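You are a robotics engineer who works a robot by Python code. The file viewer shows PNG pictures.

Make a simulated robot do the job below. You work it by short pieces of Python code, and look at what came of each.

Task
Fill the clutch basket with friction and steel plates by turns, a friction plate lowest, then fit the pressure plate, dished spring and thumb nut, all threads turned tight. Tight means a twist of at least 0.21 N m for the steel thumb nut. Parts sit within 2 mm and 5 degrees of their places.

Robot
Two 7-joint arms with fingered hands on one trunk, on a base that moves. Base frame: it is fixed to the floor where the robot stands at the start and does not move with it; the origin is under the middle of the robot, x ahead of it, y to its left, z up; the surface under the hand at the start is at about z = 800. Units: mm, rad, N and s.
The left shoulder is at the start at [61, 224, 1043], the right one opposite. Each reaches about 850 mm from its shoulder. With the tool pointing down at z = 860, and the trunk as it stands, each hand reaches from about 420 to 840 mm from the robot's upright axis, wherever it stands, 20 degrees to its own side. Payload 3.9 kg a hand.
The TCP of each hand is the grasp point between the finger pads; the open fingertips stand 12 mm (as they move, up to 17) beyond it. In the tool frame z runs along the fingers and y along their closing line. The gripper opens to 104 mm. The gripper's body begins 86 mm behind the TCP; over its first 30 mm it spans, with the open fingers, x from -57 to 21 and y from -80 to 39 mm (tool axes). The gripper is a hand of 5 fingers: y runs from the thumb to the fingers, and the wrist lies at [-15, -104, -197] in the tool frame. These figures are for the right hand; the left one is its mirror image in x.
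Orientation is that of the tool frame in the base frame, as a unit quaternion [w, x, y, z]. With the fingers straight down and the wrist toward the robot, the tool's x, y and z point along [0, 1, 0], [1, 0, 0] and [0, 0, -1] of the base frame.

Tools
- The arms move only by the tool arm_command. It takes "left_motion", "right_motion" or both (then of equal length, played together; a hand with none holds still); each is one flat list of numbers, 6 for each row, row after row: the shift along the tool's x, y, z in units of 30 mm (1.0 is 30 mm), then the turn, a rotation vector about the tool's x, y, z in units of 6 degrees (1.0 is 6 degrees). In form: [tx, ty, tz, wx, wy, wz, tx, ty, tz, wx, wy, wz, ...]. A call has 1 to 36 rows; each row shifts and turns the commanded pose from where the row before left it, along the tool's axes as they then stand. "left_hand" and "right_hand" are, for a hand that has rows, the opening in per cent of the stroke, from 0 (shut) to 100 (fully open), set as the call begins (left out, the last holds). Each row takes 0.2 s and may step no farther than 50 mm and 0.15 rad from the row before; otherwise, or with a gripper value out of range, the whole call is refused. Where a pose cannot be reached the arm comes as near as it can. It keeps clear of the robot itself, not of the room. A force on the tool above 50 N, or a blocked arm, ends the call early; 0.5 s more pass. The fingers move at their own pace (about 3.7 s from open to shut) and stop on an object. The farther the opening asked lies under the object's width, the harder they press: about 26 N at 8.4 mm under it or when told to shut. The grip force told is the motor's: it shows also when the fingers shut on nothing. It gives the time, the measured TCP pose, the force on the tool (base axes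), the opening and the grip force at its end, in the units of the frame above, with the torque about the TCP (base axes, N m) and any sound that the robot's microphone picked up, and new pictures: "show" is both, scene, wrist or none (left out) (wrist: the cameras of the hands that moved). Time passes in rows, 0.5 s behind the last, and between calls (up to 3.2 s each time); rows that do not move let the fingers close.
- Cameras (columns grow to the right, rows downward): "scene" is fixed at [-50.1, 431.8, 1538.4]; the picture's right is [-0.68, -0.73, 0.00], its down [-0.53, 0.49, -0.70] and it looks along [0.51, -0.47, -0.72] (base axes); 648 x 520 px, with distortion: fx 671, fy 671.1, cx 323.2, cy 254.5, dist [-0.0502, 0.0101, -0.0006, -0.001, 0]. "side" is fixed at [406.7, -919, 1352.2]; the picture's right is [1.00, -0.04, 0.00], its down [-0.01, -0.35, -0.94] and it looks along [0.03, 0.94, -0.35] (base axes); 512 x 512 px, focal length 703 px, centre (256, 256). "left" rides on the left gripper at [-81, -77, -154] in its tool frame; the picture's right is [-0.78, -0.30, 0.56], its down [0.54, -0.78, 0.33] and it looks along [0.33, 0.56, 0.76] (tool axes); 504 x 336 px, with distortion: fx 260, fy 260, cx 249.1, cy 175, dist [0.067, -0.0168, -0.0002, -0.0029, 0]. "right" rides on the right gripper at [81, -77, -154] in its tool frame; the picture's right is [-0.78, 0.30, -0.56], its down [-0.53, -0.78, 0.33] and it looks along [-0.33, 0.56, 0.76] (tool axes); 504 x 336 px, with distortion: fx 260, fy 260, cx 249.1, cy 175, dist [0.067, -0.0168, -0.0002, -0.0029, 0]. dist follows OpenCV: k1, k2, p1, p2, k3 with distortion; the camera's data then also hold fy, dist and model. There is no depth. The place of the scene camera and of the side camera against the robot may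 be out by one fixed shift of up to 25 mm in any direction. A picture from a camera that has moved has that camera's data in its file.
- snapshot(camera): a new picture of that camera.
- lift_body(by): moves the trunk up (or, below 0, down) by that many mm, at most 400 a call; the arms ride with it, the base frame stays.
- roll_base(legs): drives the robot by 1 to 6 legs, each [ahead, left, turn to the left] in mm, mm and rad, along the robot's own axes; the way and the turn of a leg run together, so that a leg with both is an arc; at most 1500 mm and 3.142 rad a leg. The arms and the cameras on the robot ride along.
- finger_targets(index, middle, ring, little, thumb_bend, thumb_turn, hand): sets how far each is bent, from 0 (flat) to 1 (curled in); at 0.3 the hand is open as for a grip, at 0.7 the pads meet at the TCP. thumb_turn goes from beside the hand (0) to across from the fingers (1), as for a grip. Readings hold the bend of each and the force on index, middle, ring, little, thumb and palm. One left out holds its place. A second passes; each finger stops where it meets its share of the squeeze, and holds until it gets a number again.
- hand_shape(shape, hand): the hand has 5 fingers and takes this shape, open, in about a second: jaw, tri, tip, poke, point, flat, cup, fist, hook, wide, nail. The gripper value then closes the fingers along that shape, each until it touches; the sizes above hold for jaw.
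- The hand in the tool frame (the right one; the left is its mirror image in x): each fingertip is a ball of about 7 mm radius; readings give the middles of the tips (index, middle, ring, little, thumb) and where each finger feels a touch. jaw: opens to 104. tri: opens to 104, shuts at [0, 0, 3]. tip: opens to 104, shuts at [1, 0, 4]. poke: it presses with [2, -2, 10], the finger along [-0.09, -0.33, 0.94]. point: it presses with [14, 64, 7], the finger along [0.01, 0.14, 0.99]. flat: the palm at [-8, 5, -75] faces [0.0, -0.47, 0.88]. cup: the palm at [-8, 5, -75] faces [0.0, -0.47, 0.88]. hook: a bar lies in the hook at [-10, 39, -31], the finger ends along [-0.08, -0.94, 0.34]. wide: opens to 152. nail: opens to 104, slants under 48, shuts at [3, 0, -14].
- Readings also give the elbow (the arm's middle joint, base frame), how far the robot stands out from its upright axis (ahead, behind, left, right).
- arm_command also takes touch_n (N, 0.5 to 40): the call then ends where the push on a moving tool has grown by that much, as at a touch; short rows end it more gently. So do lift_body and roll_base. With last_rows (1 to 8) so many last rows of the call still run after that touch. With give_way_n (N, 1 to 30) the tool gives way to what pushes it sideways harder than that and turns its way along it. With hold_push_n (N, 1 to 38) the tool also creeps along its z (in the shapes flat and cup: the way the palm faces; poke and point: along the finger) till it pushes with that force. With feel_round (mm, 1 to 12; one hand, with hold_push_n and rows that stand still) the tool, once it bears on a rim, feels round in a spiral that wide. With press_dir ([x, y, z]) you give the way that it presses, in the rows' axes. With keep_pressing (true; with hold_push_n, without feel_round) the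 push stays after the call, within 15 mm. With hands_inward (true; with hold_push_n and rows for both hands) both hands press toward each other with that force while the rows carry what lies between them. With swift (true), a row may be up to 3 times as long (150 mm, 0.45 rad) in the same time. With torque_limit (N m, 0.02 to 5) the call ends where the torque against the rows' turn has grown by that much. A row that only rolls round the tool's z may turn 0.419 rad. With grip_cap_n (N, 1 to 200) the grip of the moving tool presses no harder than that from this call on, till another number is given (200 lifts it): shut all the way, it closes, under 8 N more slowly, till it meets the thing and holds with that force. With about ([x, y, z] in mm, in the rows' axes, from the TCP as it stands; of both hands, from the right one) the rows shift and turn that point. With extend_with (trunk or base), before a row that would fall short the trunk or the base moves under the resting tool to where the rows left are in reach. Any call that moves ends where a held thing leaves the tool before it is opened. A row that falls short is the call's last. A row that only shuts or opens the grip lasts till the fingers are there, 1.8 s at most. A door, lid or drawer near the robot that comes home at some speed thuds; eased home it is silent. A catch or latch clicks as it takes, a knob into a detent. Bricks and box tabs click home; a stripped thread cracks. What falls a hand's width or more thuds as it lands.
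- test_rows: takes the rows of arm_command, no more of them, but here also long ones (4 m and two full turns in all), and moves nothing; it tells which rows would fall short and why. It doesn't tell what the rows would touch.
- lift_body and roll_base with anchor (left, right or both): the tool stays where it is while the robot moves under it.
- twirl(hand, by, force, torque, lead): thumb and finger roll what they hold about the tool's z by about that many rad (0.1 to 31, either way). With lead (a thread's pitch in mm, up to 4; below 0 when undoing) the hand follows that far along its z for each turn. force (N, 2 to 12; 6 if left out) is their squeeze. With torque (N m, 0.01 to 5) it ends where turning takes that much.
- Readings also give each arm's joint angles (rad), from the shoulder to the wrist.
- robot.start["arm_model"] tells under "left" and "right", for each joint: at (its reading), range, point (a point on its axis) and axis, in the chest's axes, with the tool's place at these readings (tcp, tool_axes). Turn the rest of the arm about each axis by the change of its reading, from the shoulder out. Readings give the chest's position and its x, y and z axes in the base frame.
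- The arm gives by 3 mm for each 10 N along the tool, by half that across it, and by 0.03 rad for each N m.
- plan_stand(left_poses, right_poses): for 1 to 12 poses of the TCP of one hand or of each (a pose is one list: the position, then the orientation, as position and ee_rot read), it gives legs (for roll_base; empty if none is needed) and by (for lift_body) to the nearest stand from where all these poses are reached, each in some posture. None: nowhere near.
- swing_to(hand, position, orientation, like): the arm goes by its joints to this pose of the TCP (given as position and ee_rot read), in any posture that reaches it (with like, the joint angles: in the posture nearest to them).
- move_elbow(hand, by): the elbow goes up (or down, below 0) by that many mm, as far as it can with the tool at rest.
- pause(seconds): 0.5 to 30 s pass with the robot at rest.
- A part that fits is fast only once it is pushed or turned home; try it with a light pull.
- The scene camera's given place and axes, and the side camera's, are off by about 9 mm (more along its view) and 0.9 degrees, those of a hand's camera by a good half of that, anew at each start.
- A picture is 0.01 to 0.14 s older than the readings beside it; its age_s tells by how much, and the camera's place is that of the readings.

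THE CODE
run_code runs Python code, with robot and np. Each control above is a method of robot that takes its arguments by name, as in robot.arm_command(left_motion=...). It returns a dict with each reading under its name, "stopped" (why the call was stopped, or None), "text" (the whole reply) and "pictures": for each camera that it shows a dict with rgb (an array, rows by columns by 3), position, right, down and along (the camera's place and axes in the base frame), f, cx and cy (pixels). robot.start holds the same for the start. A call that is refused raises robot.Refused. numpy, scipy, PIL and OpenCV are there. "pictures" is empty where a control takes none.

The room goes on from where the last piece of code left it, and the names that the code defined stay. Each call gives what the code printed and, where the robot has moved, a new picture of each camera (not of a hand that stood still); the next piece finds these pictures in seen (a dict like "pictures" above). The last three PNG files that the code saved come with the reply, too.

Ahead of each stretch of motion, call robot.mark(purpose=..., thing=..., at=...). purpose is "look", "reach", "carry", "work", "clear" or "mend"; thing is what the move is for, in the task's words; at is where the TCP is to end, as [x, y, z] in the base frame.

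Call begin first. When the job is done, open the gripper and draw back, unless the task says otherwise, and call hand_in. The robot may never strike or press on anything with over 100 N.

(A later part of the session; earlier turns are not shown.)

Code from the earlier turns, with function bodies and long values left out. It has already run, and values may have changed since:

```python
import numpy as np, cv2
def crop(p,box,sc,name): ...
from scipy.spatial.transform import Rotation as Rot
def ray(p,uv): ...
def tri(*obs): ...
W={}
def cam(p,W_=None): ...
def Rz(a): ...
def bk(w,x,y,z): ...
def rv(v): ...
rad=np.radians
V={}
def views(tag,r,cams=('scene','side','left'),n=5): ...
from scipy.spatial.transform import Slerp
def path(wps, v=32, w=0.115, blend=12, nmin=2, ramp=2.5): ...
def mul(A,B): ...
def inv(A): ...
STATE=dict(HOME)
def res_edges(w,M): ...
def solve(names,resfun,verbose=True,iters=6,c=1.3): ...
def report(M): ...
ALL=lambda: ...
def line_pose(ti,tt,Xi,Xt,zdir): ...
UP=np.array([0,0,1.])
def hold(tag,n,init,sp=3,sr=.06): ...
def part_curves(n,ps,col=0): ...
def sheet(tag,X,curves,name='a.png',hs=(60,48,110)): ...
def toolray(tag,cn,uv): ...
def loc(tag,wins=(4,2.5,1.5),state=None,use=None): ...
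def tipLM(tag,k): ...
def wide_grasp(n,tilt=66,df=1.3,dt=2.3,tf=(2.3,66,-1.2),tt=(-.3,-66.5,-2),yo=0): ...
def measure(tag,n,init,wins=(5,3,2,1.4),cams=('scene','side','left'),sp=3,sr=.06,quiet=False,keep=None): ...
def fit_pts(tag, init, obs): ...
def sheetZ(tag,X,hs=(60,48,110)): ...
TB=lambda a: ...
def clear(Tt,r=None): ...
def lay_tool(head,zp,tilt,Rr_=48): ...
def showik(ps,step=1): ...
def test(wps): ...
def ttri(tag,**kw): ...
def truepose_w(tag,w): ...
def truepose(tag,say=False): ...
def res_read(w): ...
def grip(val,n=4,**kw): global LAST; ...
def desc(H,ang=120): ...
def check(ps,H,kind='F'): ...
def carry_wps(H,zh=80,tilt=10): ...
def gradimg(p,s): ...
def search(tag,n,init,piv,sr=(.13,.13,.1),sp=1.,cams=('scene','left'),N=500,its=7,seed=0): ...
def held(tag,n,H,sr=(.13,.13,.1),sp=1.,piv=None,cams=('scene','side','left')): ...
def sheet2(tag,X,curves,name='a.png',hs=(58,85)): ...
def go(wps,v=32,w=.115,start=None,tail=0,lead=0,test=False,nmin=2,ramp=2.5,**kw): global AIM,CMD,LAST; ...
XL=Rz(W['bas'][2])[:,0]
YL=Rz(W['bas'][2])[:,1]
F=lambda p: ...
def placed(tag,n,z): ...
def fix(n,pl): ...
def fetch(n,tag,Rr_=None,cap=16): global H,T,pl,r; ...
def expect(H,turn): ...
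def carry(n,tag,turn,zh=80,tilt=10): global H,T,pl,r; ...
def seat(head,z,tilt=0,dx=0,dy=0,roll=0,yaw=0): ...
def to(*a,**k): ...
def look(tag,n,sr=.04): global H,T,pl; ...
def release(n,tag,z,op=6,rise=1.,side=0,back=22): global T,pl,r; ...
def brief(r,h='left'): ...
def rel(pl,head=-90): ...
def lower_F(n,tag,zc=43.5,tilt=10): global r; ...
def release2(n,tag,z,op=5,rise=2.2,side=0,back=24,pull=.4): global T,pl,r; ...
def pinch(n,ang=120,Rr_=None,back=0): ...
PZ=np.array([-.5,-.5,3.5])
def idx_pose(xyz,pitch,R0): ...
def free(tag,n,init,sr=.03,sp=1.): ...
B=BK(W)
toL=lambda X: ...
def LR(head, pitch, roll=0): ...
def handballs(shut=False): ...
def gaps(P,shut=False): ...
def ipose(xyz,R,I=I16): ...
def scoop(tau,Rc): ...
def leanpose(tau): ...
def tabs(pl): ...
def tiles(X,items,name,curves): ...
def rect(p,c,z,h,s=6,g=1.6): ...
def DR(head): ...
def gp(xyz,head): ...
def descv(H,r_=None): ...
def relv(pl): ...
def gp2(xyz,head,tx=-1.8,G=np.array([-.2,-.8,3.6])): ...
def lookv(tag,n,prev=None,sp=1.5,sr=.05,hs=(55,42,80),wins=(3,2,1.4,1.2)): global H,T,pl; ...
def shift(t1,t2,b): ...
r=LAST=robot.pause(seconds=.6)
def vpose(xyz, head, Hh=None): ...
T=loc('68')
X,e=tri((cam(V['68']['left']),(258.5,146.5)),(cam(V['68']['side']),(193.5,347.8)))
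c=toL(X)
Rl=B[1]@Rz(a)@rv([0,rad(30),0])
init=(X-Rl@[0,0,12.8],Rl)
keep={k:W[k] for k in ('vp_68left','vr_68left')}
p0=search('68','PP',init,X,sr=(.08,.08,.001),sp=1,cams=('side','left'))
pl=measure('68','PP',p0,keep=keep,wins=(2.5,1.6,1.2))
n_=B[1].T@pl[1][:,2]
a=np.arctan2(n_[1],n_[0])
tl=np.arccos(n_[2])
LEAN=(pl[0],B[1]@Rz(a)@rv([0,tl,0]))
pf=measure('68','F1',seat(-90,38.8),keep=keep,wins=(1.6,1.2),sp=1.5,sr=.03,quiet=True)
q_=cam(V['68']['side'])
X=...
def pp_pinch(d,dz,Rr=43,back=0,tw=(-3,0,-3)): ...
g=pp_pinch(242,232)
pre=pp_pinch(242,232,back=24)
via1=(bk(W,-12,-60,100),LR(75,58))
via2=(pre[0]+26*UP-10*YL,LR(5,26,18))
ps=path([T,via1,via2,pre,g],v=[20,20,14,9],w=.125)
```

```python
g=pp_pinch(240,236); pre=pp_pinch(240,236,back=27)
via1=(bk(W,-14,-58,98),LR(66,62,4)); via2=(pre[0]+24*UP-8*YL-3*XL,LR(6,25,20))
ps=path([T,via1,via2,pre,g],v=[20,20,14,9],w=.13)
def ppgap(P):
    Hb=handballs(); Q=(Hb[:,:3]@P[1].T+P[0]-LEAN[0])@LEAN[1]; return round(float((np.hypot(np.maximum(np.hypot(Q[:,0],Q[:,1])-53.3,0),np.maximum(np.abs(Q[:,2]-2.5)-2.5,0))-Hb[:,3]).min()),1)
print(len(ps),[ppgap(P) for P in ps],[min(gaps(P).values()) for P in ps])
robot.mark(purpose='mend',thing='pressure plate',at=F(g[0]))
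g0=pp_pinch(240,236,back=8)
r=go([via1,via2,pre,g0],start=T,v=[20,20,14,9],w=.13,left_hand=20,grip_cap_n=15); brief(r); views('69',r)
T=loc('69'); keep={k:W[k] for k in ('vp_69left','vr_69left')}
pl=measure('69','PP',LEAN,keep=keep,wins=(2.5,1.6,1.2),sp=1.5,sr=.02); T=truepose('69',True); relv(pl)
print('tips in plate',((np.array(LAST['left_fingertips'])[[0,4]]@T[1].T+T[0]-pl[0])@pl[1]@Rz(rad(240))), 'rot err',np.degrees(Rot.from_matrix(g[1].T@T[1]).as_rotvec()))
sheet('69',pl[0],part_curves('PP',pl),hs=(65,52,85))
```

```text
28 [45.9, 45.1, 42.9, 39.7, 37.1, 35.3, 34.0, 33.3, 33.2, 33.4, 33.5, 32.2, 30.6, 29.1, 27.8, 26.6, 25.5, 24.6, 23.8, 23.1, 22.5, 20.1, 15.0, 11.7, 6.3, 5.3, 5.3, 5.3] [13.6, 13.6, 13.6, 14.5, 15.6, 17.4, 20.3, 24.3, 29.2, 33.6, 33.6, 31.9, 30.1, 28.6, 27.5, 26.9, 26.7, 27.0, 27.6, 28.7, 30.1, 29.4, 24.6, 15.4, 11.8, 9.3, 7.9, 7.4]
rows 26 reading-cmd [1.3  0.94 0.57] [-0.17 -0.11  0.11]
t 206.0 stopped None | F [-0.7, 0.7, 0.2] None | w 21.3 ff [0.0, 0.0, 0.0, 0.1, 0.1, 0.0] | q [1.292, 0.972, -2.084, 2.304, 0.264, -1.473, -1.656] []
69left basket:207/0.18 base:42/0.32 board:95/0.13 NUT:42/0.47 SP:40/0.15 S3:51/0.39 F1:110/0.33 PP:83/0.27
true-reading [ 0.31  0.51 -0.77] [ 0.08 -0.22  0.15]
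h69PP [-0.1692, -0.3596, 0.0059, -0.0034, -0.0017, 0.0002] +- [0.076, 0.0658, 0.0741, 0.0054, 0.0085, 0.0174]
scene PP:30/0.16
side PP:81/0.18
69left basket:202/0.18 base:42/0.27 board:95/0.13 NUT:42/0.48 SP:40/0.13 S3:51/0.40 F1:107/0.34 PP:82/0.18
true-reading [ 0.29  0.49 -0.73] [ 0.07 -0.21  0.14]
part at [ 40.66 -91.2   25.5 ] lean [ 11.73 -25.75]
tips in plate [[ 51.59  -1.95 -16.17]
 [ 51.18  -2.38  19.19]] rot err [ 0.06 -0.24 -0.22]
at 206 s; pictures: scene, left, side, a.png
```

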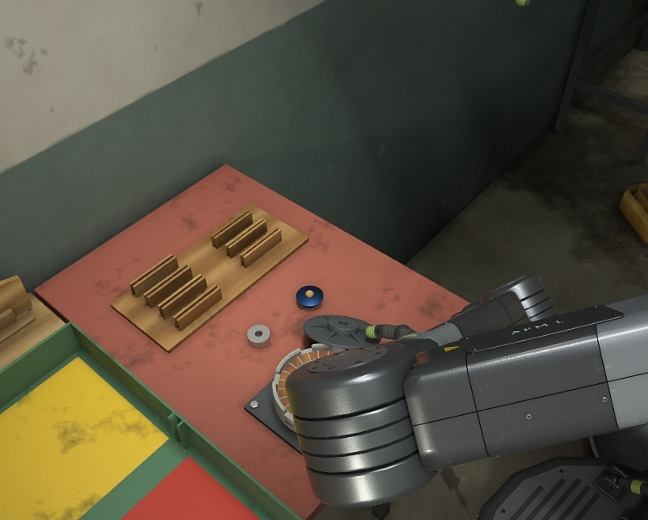

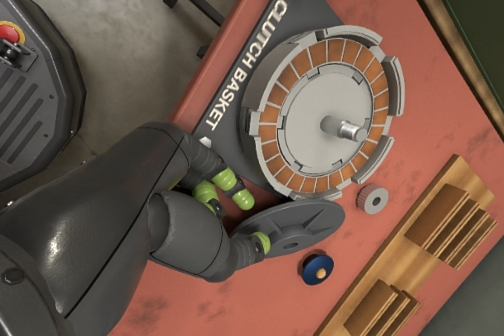

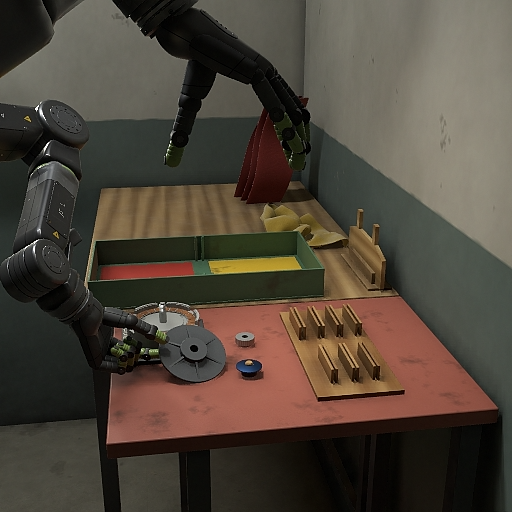

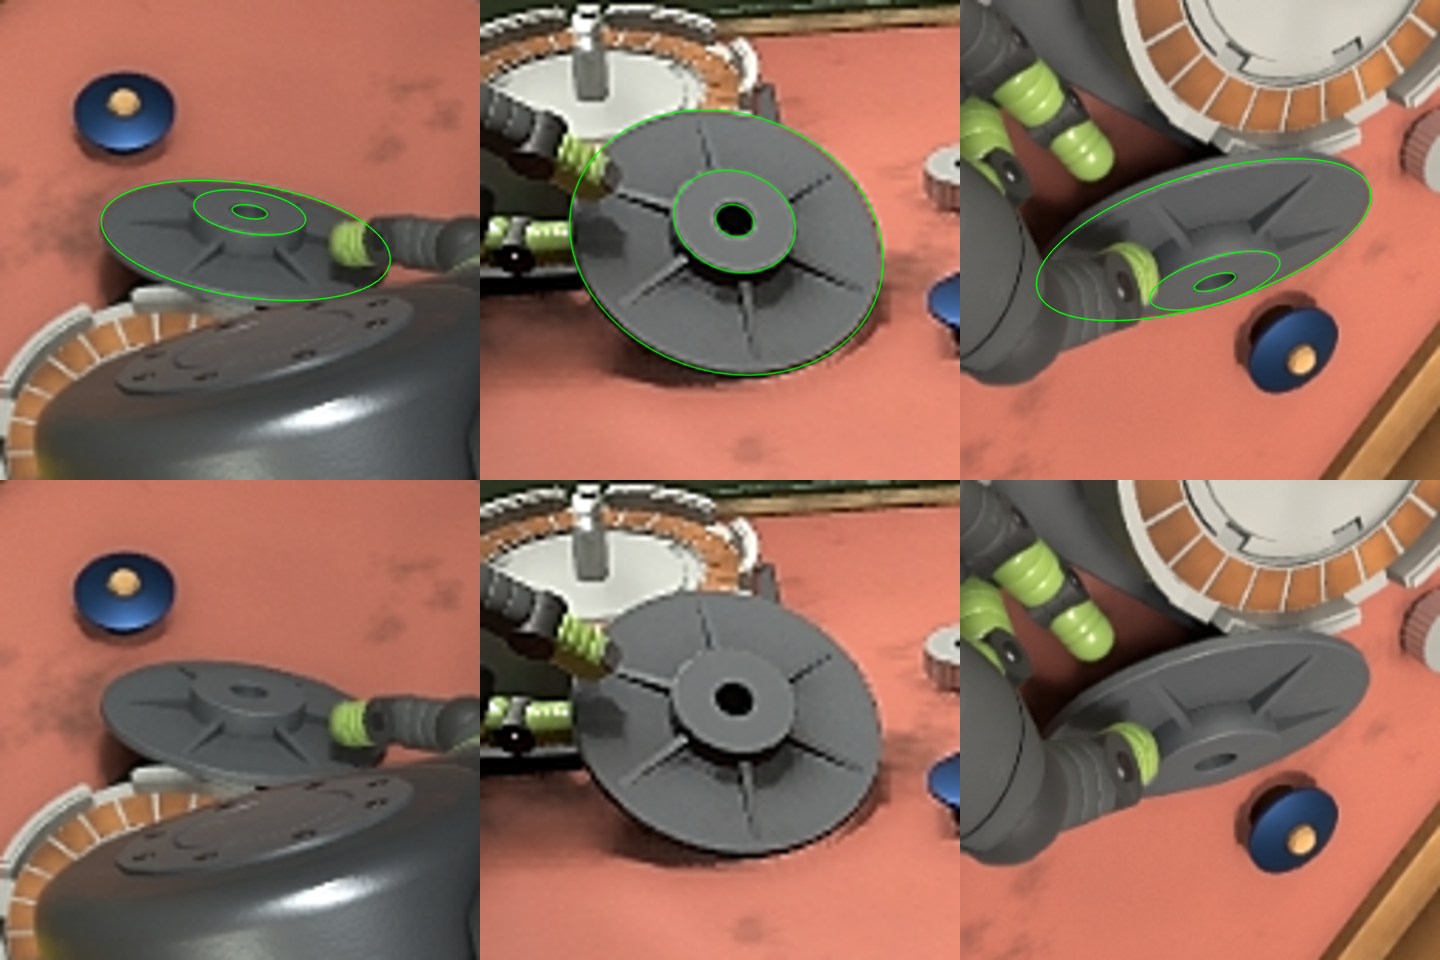

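```python
LEAN=pl; fix('PP',LEAN); g=pp_pinch(241,237,Rr=42)
r=go([g],start=T,v=5,left_hand=13); brief(r)
r=grip(0,2); brief(r); print(r['left_fingertips'],r.get('left_touch'),r['left_finger_force']); views('70',r)
STATE.pop('PP')
def descp(H):
    n=H[1][:,2]; print('normal in tool: pitch %.1f roll %.1f'%(np.degrees(np.arctan2(-n[2],-n[1])),np.degrees(np.arctan2(n[0],-n[1]))),'centre in tool',H[0])
    Q=np.array(LAST['left_fingertips'])[[0,4]]-H[0]; h=Q@n; print('tips R',np.linalg.norm(Q-np.outer(h,n),axis=1),'h',h)
_descv=descv; descv=descp
H=mul(inv(g),LEAN); e=lookv('70','PP',hs=(65,52,85),sr=.08,wins=(4,2.5,1.6,1.2))
```

```text
rows 4 reading-cmd [-0.68  1.34  1.11] [-0.   -0.04  0.02]
t 207.3 stopped None | F [0.2, -0.1, 0.5] None | w 12.2 ff [0.0, 0.1, 0.0, 0.0, 0.1, 0.0] | q [1.286, 0.949, -2.073, 2.272, 0.272, -1.473, -1.653] []
t 209.0 stopped None | F [-0.1, -0.4, -0.4] [0.14, 0.04, -0.03] | w 0.3 ff [14.9, 0.0, 0.0, 0.0, 14.2, 0.1] | q [1.286, 0.949, -2.073, 2.272, 0.272, -1.471, -1.653] []
[[-0.7, 6.7, 3.2], [8.5, -4.2, -55.4], [24.6, -6.2, -62.4], [36.1, -8.3, -68.3], [-0.3, -7.2, 2.1]] [[-1.2, 2.1, 3.1], None, None, None, [0.5, -1.8, 2.9]] 15.2
70left basket:203/0.18 base:42/0.25 board:95/0.14 NUT:42/0.46 SP:40/0.12 S3:52/0.39 F1:108/0.36
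true-reading [ 1.38  0.31 -1.3 ] [ 0.05 -0.24  0.08]
h70PP [0.6093, -2.1155, 0.11, 0.0041, -0.0186, -0.0101] +- [0.0749, 0.0602, 0.0749, 0.02, 0.034, 0.0696]
scene PP:25/0.07
side PP:79/0.18
70left basket:206/0.17 base:43/0.26 board:94/0.15 NUT:42/0.45 SP:40/0.13 S3:52/0.39 F1:106/0.35 PP:81/0.20
true-reading [ 1.39  0.31 -1.28] [ 0.04 -0.24  0.09]
normal in tool: pitch 4.2 roll 3.4 centre in tool [-1.6  -1.61 45.89]
tips R [43.2  43.27] h [-5.1   8.85]
part at [ 40.02 -92.95  25.21] lean [ 10.6  -26.01]
at 209 s; pictures: scene, left, side, a.png
```

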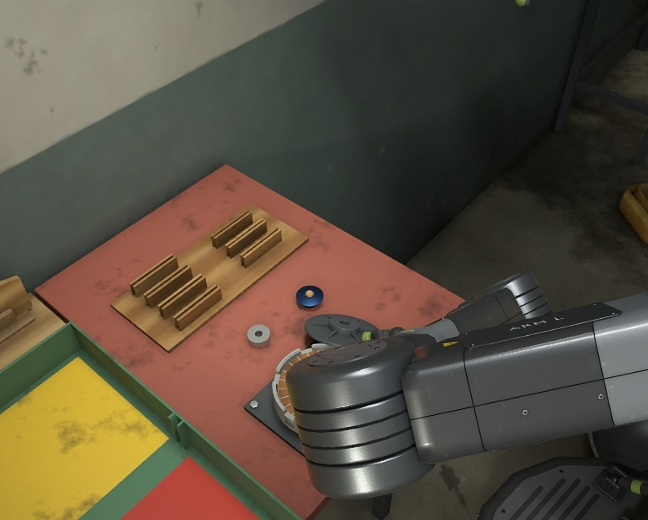

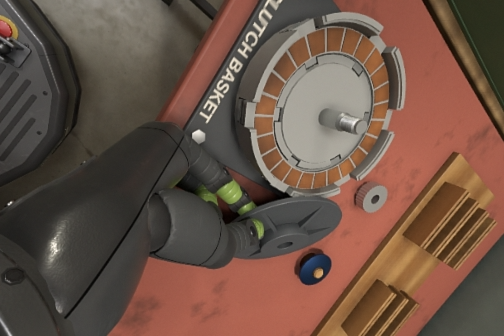

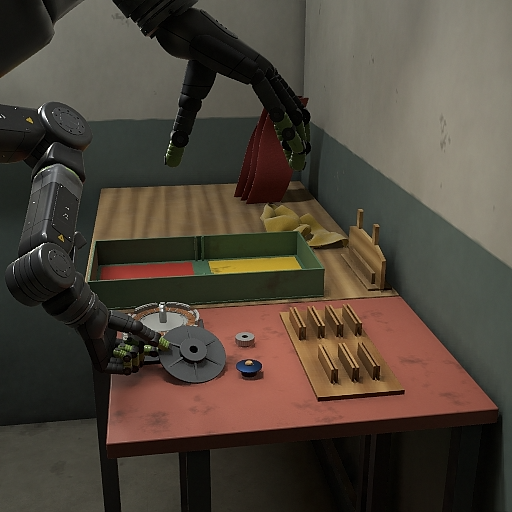

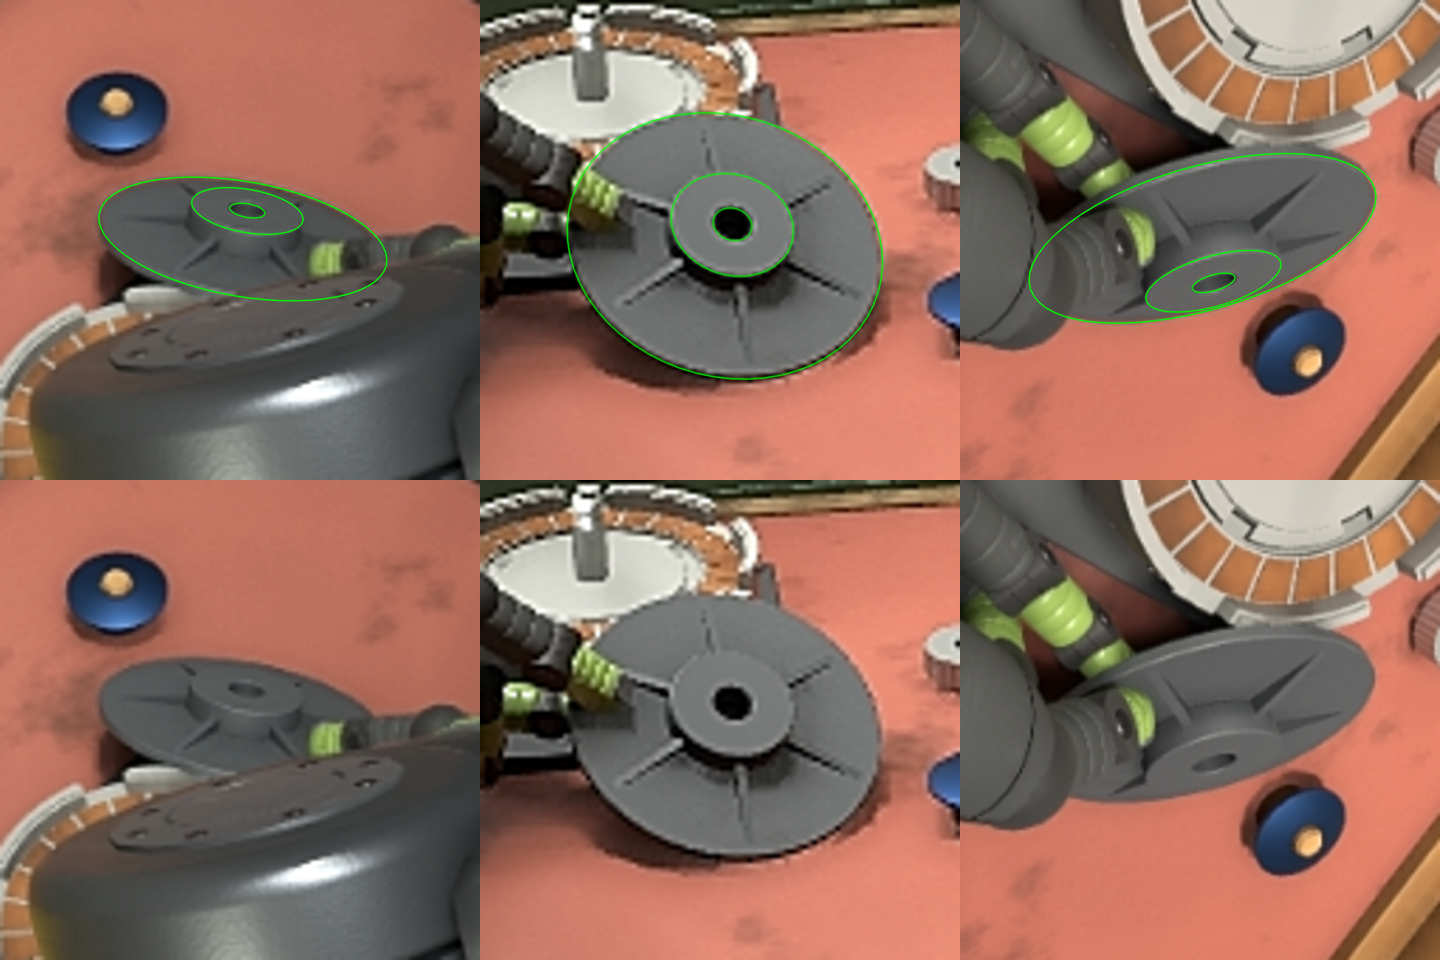

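```python
Rt=LR(8,4,-3); sl=Slerp([0,1],Rot.from_matrix([T[1],Rt])); p0=toL(T[0]); print(p0)
wps=[(T[0]+9*UP,sl(.15).as_matrix()),(bk(W,-7,-86,66),sl(.8).as_matrix()),(bk(W,-11,-78,84),Rt)]
test(wps+[(bk(W,-39,-22,96),LR(30,0,-3)),(bk(W,-39,-22,68),LR(30,0,-3))])
robot.mark(purpose='carry',thing='pressure plate',at=F(bk(W,-39,-22,68)))
r=go(wps,start=T,v=[6,10,10],w=.1); print(r['left_fingertips'],r.get('left_touch'),r['left_finger_force'])
def sag(H,deg): Rn=rv([rad(-deg),0,0]); return PZ+Rn@(H[0]-PZ),Rn@H[1]
views('71',r); brief(r)
T=loc('71'); p0=search('71','PP',mul(T,sag(H,8)),T[0]+T[1]@PZ,sr=.09,cams=('side','left')); H=mul(inv(T),p0)
e=lookv('71','PP',hs=(65,52,85),sr=.05,wins=(2.5,1.6,1.2))
```

```text
[ -4.11 -90.86  37.79]
every row is in reach
left fingertips at the last pose, as now bent (base frame): [[266.0, 114.0, 862.0], [226.0, 72.0, 872.0], [229.0, 55.0, 876.0], [230.0, 42.0, 877.0], [265.0, 113.0, 875.0]]
rows 10 reading-cmd [ 1.76 -0.35  0.16] [-0.13  0.08 -0.43]
[[-0.6, 5.1, 4.7], [8.2, -3.2, -58.1], [24.8, -4.0, -65.1], [36.6, -5.0, -71.6], [-0.1, -8.2, 2.9]] [[-1.1, 2.3, 4.1], None, None, None, [-0.4, -2.6, 1.4]] 15.1
t 211.3 stopped None | F [0.7, 0.3, -0.9] None | w 0.1 ff [15.3, 0.0, 0.1, 0.0, 13.9, 0.1] | q [1.157, 1.086, -1.962, 2.396, -0.031, -1.45, -1.173] []
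71left basket:233/0.18 base:62/0.17 board:70/0.23 NUT:37/0.25 SP:6/0.87 S3:54/0.43 F1:123/0.31
true-reading [-0.8   0.62 -2.36] [ 0.24 -0.23  0.34]
71left basket:233/0.18 base:62/0.16 board:59/0.20 NUT:37/0.26 SP:3/0.84 S3:54/0.43 F1:123/0.30
true-reading [-0.8   0.61 -2.37] [ 0.25 -0.23  0.34]
h71PP [0.3149, 0.1195, -0.1615, 0.0022, 0.0009, -0.0004] +- [0.0754, 0.0615, 0.0614, 0.0108, 0.0014, 0.0488]
scene PP:99/0.18
side PP:75/0.25
71left basket:234/0.18 base:61/0.18 board:64/0.21 NUT:36/0.26 S3:52/0.42 F1:123/0.29 PP:76/0.26
true-reading [-0.77  0.62 -2.36] [ 0.23 -0.22  0.35]
normal in tool: pitch -7.7 roll 7.0 centre in tool [-1.71  6.3  45.72]
tips R [40.84 44.38] h [-4.17  8.74]
part at [ 33.92 -72.17  72.67] lean [12.01 -2.5 ]
at 211 s; pictures: scene, left, side, a.png
```

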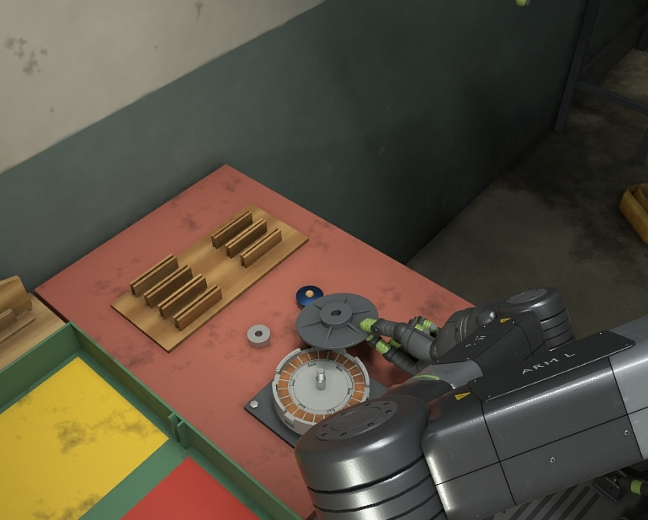

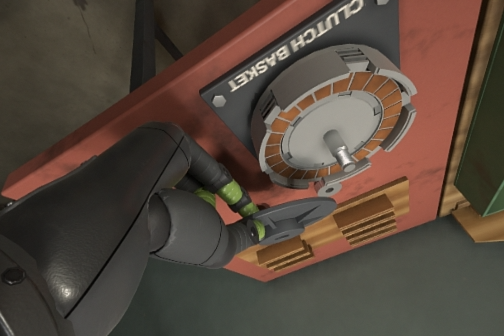

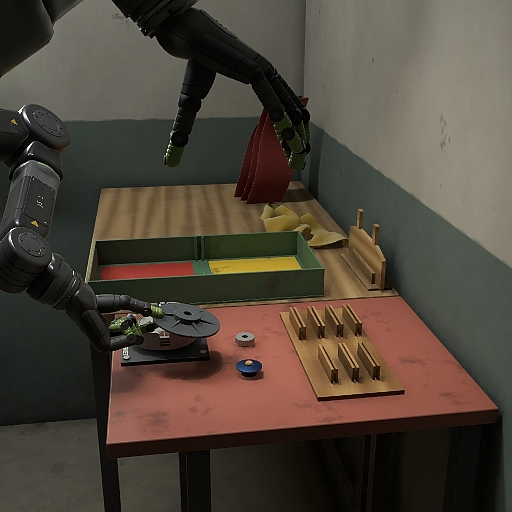

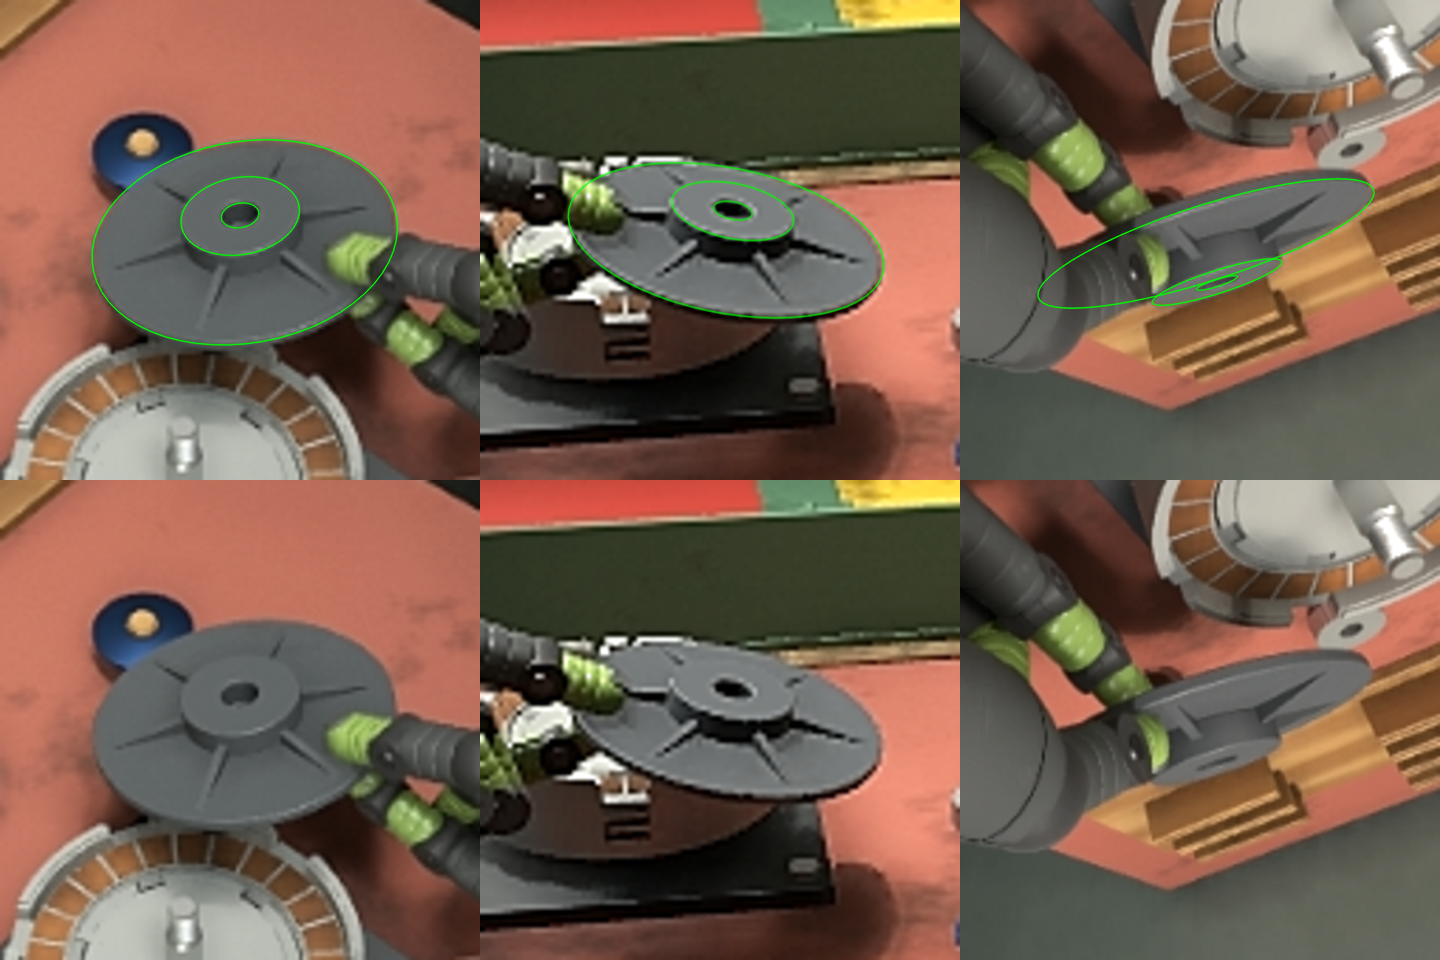

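```python
def canon(H):
    n=H[1][:,2]; x=np.array([-2,18,-10.])-H[0]; x-=n*(x@n); x/=np.linalg.norm(x); return H[0],np.c_[x,np.cross(n,x),n]
def pseat(z,tilt,dx=0,dy=0,head=-150,xy=(0,0)):
    Ra=Rz(W['bas'][2]+rad(head)); return bk(W,*xy,z)+Ra@[dx,dy,0],Ra@rv([0,-rad(tilt),0])
def pto(*a,**k): return mul(pseat(*a,**k),inv(canon(H)))
def relp(pl):
    s=pseat(0,0); d=(pl[0]-s[0])@s[1]; n=pl[1][:,2]@s[1]; x=mul(T,canon(H))[1][:,0]@s[1]
    e=np.r_[d,-np.degrees(np.arcsin(n[0])),np.degrees(np.arcsin(n[1])),np.degrees(np.arctan2(x[1],x[0]))]; print('toward hand %.2f side %.2f z %.2f tilt %.2f roll %.2f finger off slot %.1f'%tuple(e)); return e
wps=[pto(87,9,head=-166,xy=(27,-60)),pto(88,7,head=-152,xy=(5,-12)),pto(78,7,.4)]
r=go(wps,start=T,v=[11,15,8],w=.1); print(r['left_fingertips'],r.get('left_touch'),r['left_finger_force'])
e=lookv('72','PP',hs=(65,52,95),sr=.05); relp(pl); clear(T)
```

```text
rows 9 reading-cmd [0.91 0.22 0.35] [-0.06  0.02  0.08]
[[-0.6, 5.1, 4.7], [8.2, -3.2, -58.1], [24.8, -4.0, -65.1], [36.6, -5.0, -71.6], [-0.1, -8.2, 2.9]] [[-0.7, 2.2, 4.5], None, None, None, [0.0, -3.3, 2.5]] 14.5
t 213.4 stopped None | F [0.1, 0.2, -2.4] None | w 0.1 ff [15.3, 0.0, 0.1, 0.0, 14.0, 0.0] | q [1.054, 1.061, -1.925, 2.4, -0.066, -1.756, -0.873] []
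72left basket:119/0.15 base:60/0.09 board:25/0.84 S3:14/0.28 F1:72/0.24
true-reading [ 0.45 -0.1  -1.66] [0.08 0.1  0.29]
h72PP [-0.5727, 0.4304, -0.2274, -0.0055, 0.0062, 0.0001] +- [0.0735, 0.0654, 0.0625, 0.0054, 0.0042, 0.0496]
scene PP:79/0.12
side PP:69/0.21
72left basket:109/0.12 base:59/0.09 board:13/0.76 S3:14/0.30 F1:75/0.28 PP:64/0.25
true-reading [ 0.32 -0.09 -1.57] [0.04 0.07 0.24]
normal in tool: pitch -8.2 roll 7.0 centre in tool [-2.39  6.52 45.6 ]
tips R [40.75 44.38] h [-4.18  8.69]
part at [-0.81  0.37 78.46] lean [6.67 3.85]
toward hand 0.52 side -0.73 z 78.46 tilt 7.73 roll -0.00 finger off slot 1.1
tips x,y,z,R in basket frame
 [[-35.74 -21.    79.79  41.45]
 [-86.84 -58.41  88.65 104.66]
 [-84.98 -76.13  91.43 114.1 ]
 [-85.01 -89.43  93.83 123.39]
 [-37.95 -20.93  93.04  43.34]]
at 213 s; pictures: scene, left, side, a.png
```

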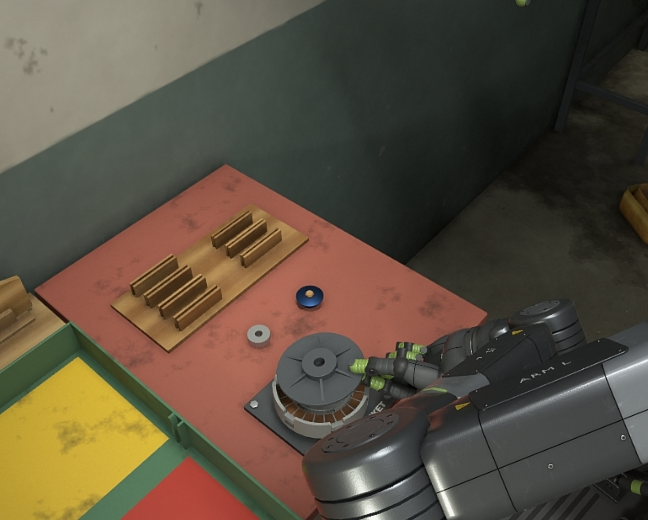

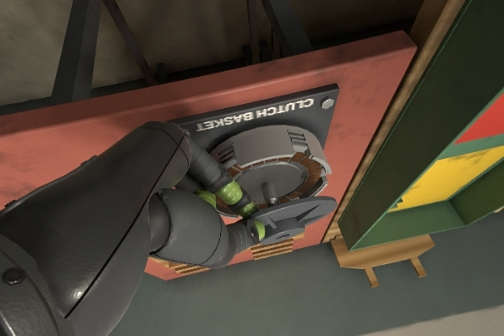

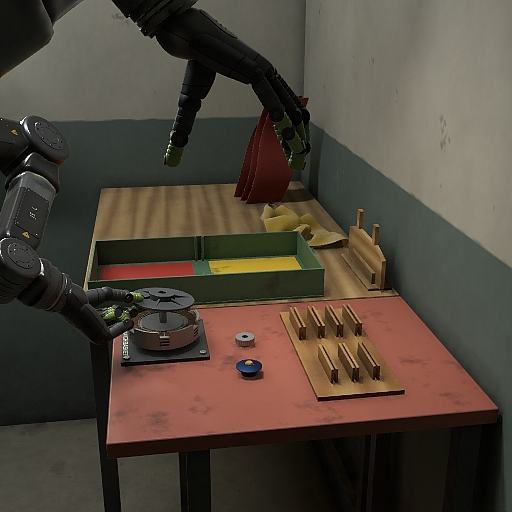

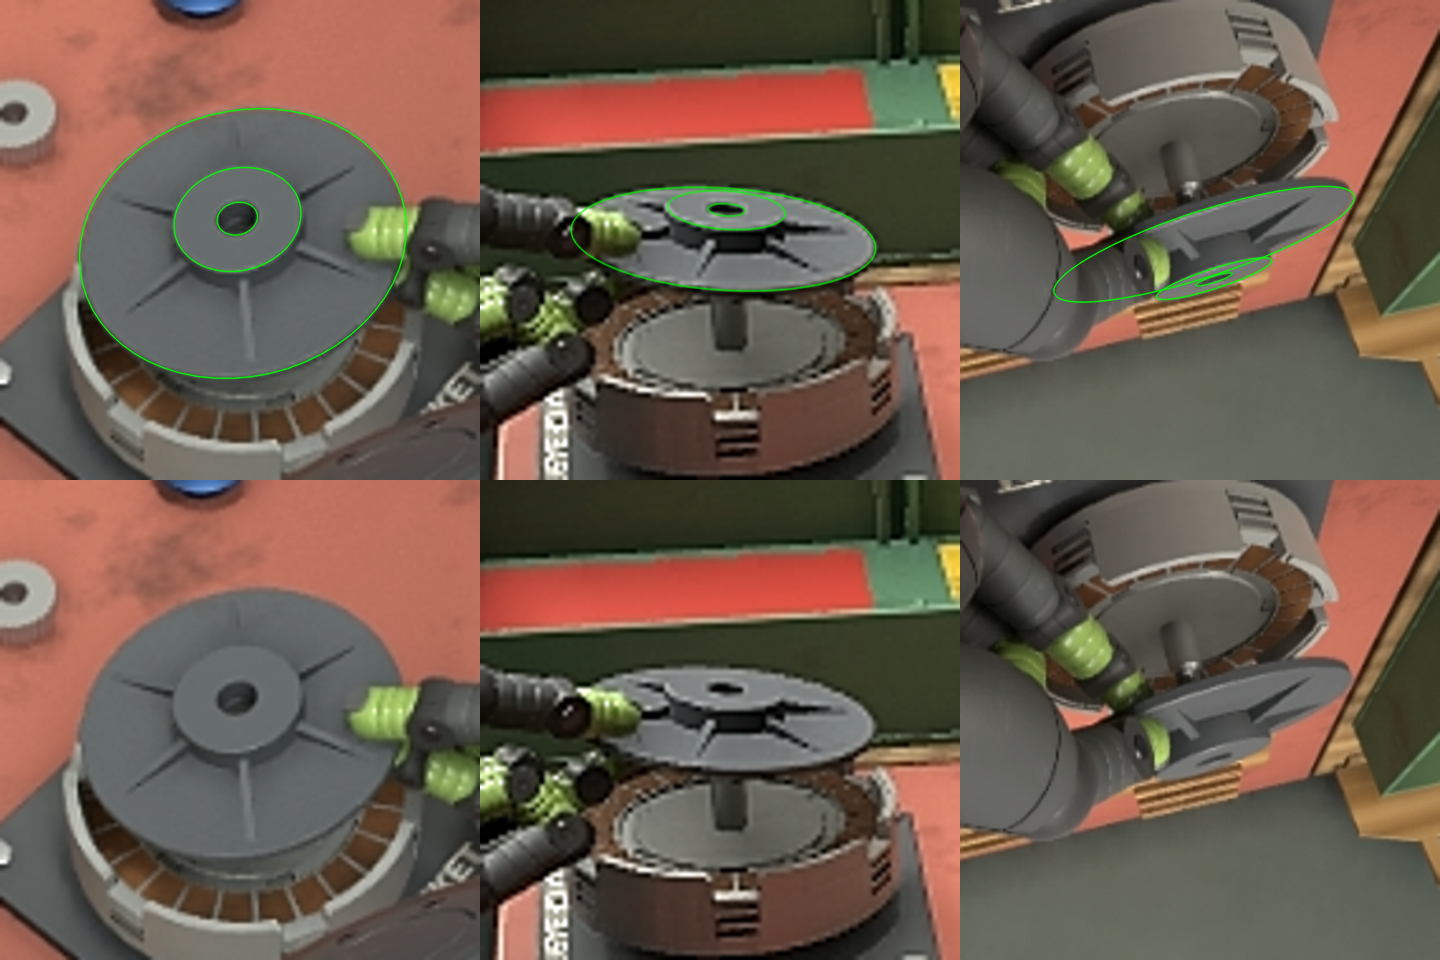

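```python
r=go([pto(76,7.5,.5),pto(63.8,7.5,.7)],start=T,v=[2,3.2],w=.03,touch_n=3); print(r['left_fingertips'],r.get('left_touch'),r['left_finger_force'])
e=lookv('73','PP',hs=(65,52,95),sr=.05); relp(pl); clear(T)
```

```text
rows 8 reading-cmd [ 0.96  0.61 -0.22] [-0.18  0.12  0.06]
[[-1.5, 5.8, 4.1], [8.2, -3.2, -58.1], [24.8, -4.0, -65.1], [36.6, -5.0, -71.6], [-1.4, -8.0, 3.0]] [[-0.8, 2.3, 4.6], None, None, None, [-0.5, -1.8, 2.0]] 14.9
t 215.4 stopped None | F [-0.2, -0.1, -1.4] None | w 0.1 ff [15.0, 0.0, 0.0, 0.1, 13.7, 0.1] | q [1.028, 1.058, -1.946, 2.365, -0.113, -1.717, -0.86] []
73left basket:93/0.19 base:62/0.11 board:23/0.23 S3:12/0.49 F1:40/0.39
true-reading [-0.63 -0.36 -0.28] [-0.04 -0.23  0.06]
h73PP [0.9883, 0.0047, -1.0909, -0.0559, -0.0255, 0.0078] +- [0.0746, 0.0593, 0.0614, 0.0047, 0.0057, 0.0495]
scene PP:89/0.18
side PP:70/0.27
73left basket:88/0.12 base:61/0.08 board:20/0.19 S3:10/0.17 F1:35/0.46 PP:78/0.24
true-reading [ 0.13 -0.25 -0.87] [0.15 0.03 0.21]
normal in tool: pitch -8.7 roll 3.1 centre in tool [-2.08  7.   45.74]
tips R [41.35 44.51] h [-5.06  8.4 ]
part at [-0.38 -0.4  63.47] lean [5.22 7.31]
toward hand 0.53 side 0.15 z 63.47 tilt 8.21 roll -3.72 finger off slot -1.8
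tips x,y,z,R in basket frame
 [[-36.93 -20.37  64.3   42.18]
 [-87.91 -57.17  73.8  104.87]
 [-86.42 -74.93  76.6  114.38]
 [-86.73 -88.22  79.   123.71]
 [-38.79 -19.52  77.99  43.43]]
at 215 s; pictures: scene, left, side, a.png
```

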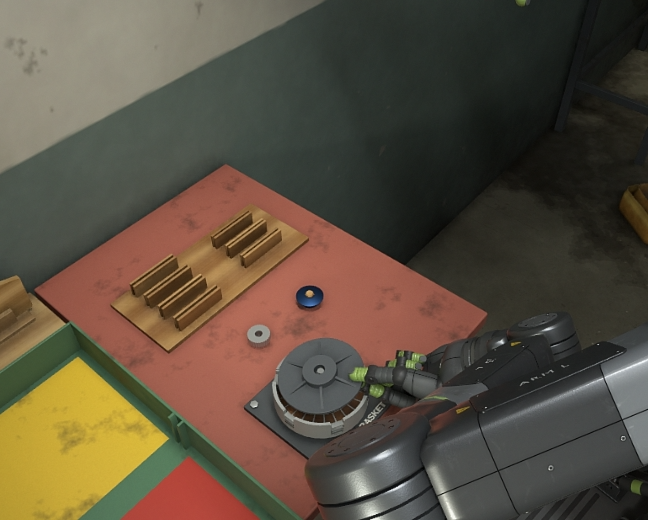

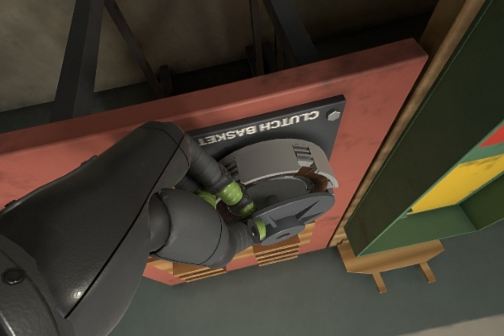

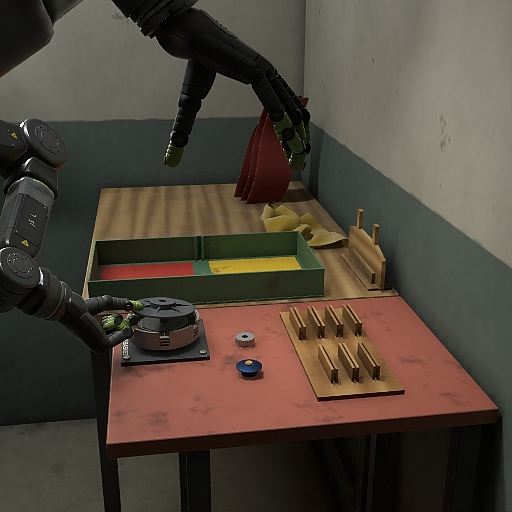

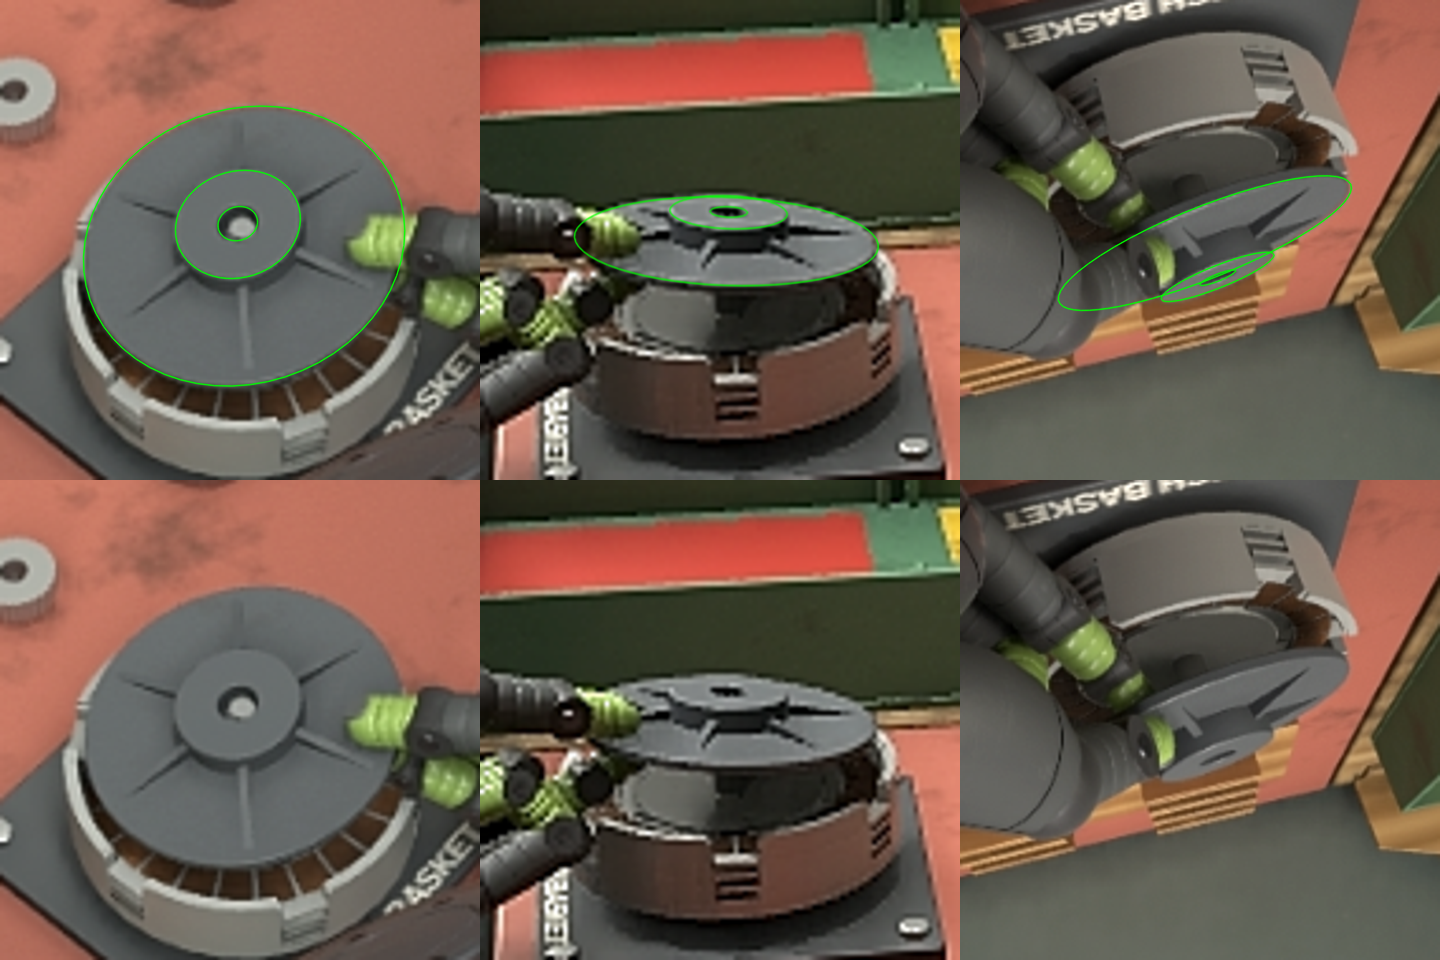

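```python
I9=np.array([-.8,11.8,4.]); uo=np.array([np.cos(rad(-150)),np.sin(rad(-150)),0])
wps=[ipose(uo*R_+z*UP,LR(h,p,ro),I9) for R_,z,p,h,ro in [(44,62.5,3,31,-6),(52,57,15,31,-4),(60,52.5,26,31,-2),(71,53,36,33,0)]]
print(np.degrees(Rot.from_matrix(LR(31,0,-7).T@T[1]).as_rotvec()))
robot.mark(purpose='clear',thing='pressure plate',at=F(wps[-1][0]))
r=go(wps,start=T,v=[2.5,5,5,6],w=.09,left_hand=9); brief(r); views('74',r)
def seated(tag,n,z,hs=(55,45,85)):
    init=(bk(W,0,0,z),np.eye(3))
    T=loc(tag,state=STATE|{n:lambda w:init},use=[k for k in list(STATE)+['board','base','basket'] if k!=n]); keep={k:W[k] for k in ('vp_'+tag+'left','vr_'+tag+'left')}
    pl=measure(tag,n,init,keep=keep,wins=(2.5,1.6,1.2),sp=1.5,sr=.03); relv(pl); sheet(tag,pl[0]+8*UP,part_curves(n,pl),hs=hs); return truepose(tag),pl
T,pl=seated('74','PP',40.2); clear(T)
```

```text
[ 0.22  2.99 -0.2 ]
rows 11 reading-cmd [ 0.02 -0.34  0.73] [-0.15 -0.18 -0.15]
t 218.1 stopped None | F [-0.4, 0.9, -0.2] None | w 9.6 ff [0.0, 0.0, 0.0, 0.0, 0.0, 0.1] | q [1.264, 1.178, -1.719, 2.351, 0.866, -1.452, -1.171] []
74left basket:149/0.12 base:57/0.10 NUT:36/0.29 SP:40/0.14 F1:15/0.09
true-reading [ 1.3   0.34 -1.13] [-0.06  0.15  0.16]
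h74PP [-0.0346, 0.3189, 0.7144, -0.0033, -0.0039, 0.0] +- [0.0989, 0.0603, 0.099, 0.0023, 0.0021, 0.03]
scene PP:35/0.15
side PP:36/0.28
74left basket:140/0.11 base:57/0.10 NUT:36/0.29 SP:40/0.14 F1:12/0.08 PP:63/0.21
part at [ 0.    0.32 40.91] lean [-0.2   0.22]
tips x,y,z,R in basket frame
 [[-62.3  -35.75  53.65  71.83]
 [-85.63 -61.72  97.18 105.55]
 [-79.53 -77.61 105.58 111.12]
 [-77.22 -90.37 109.35 118.87]
 [-49.44 -28.92  74.14  57.28]]
at 218 s; pictures: scene, left, side, a.png
```

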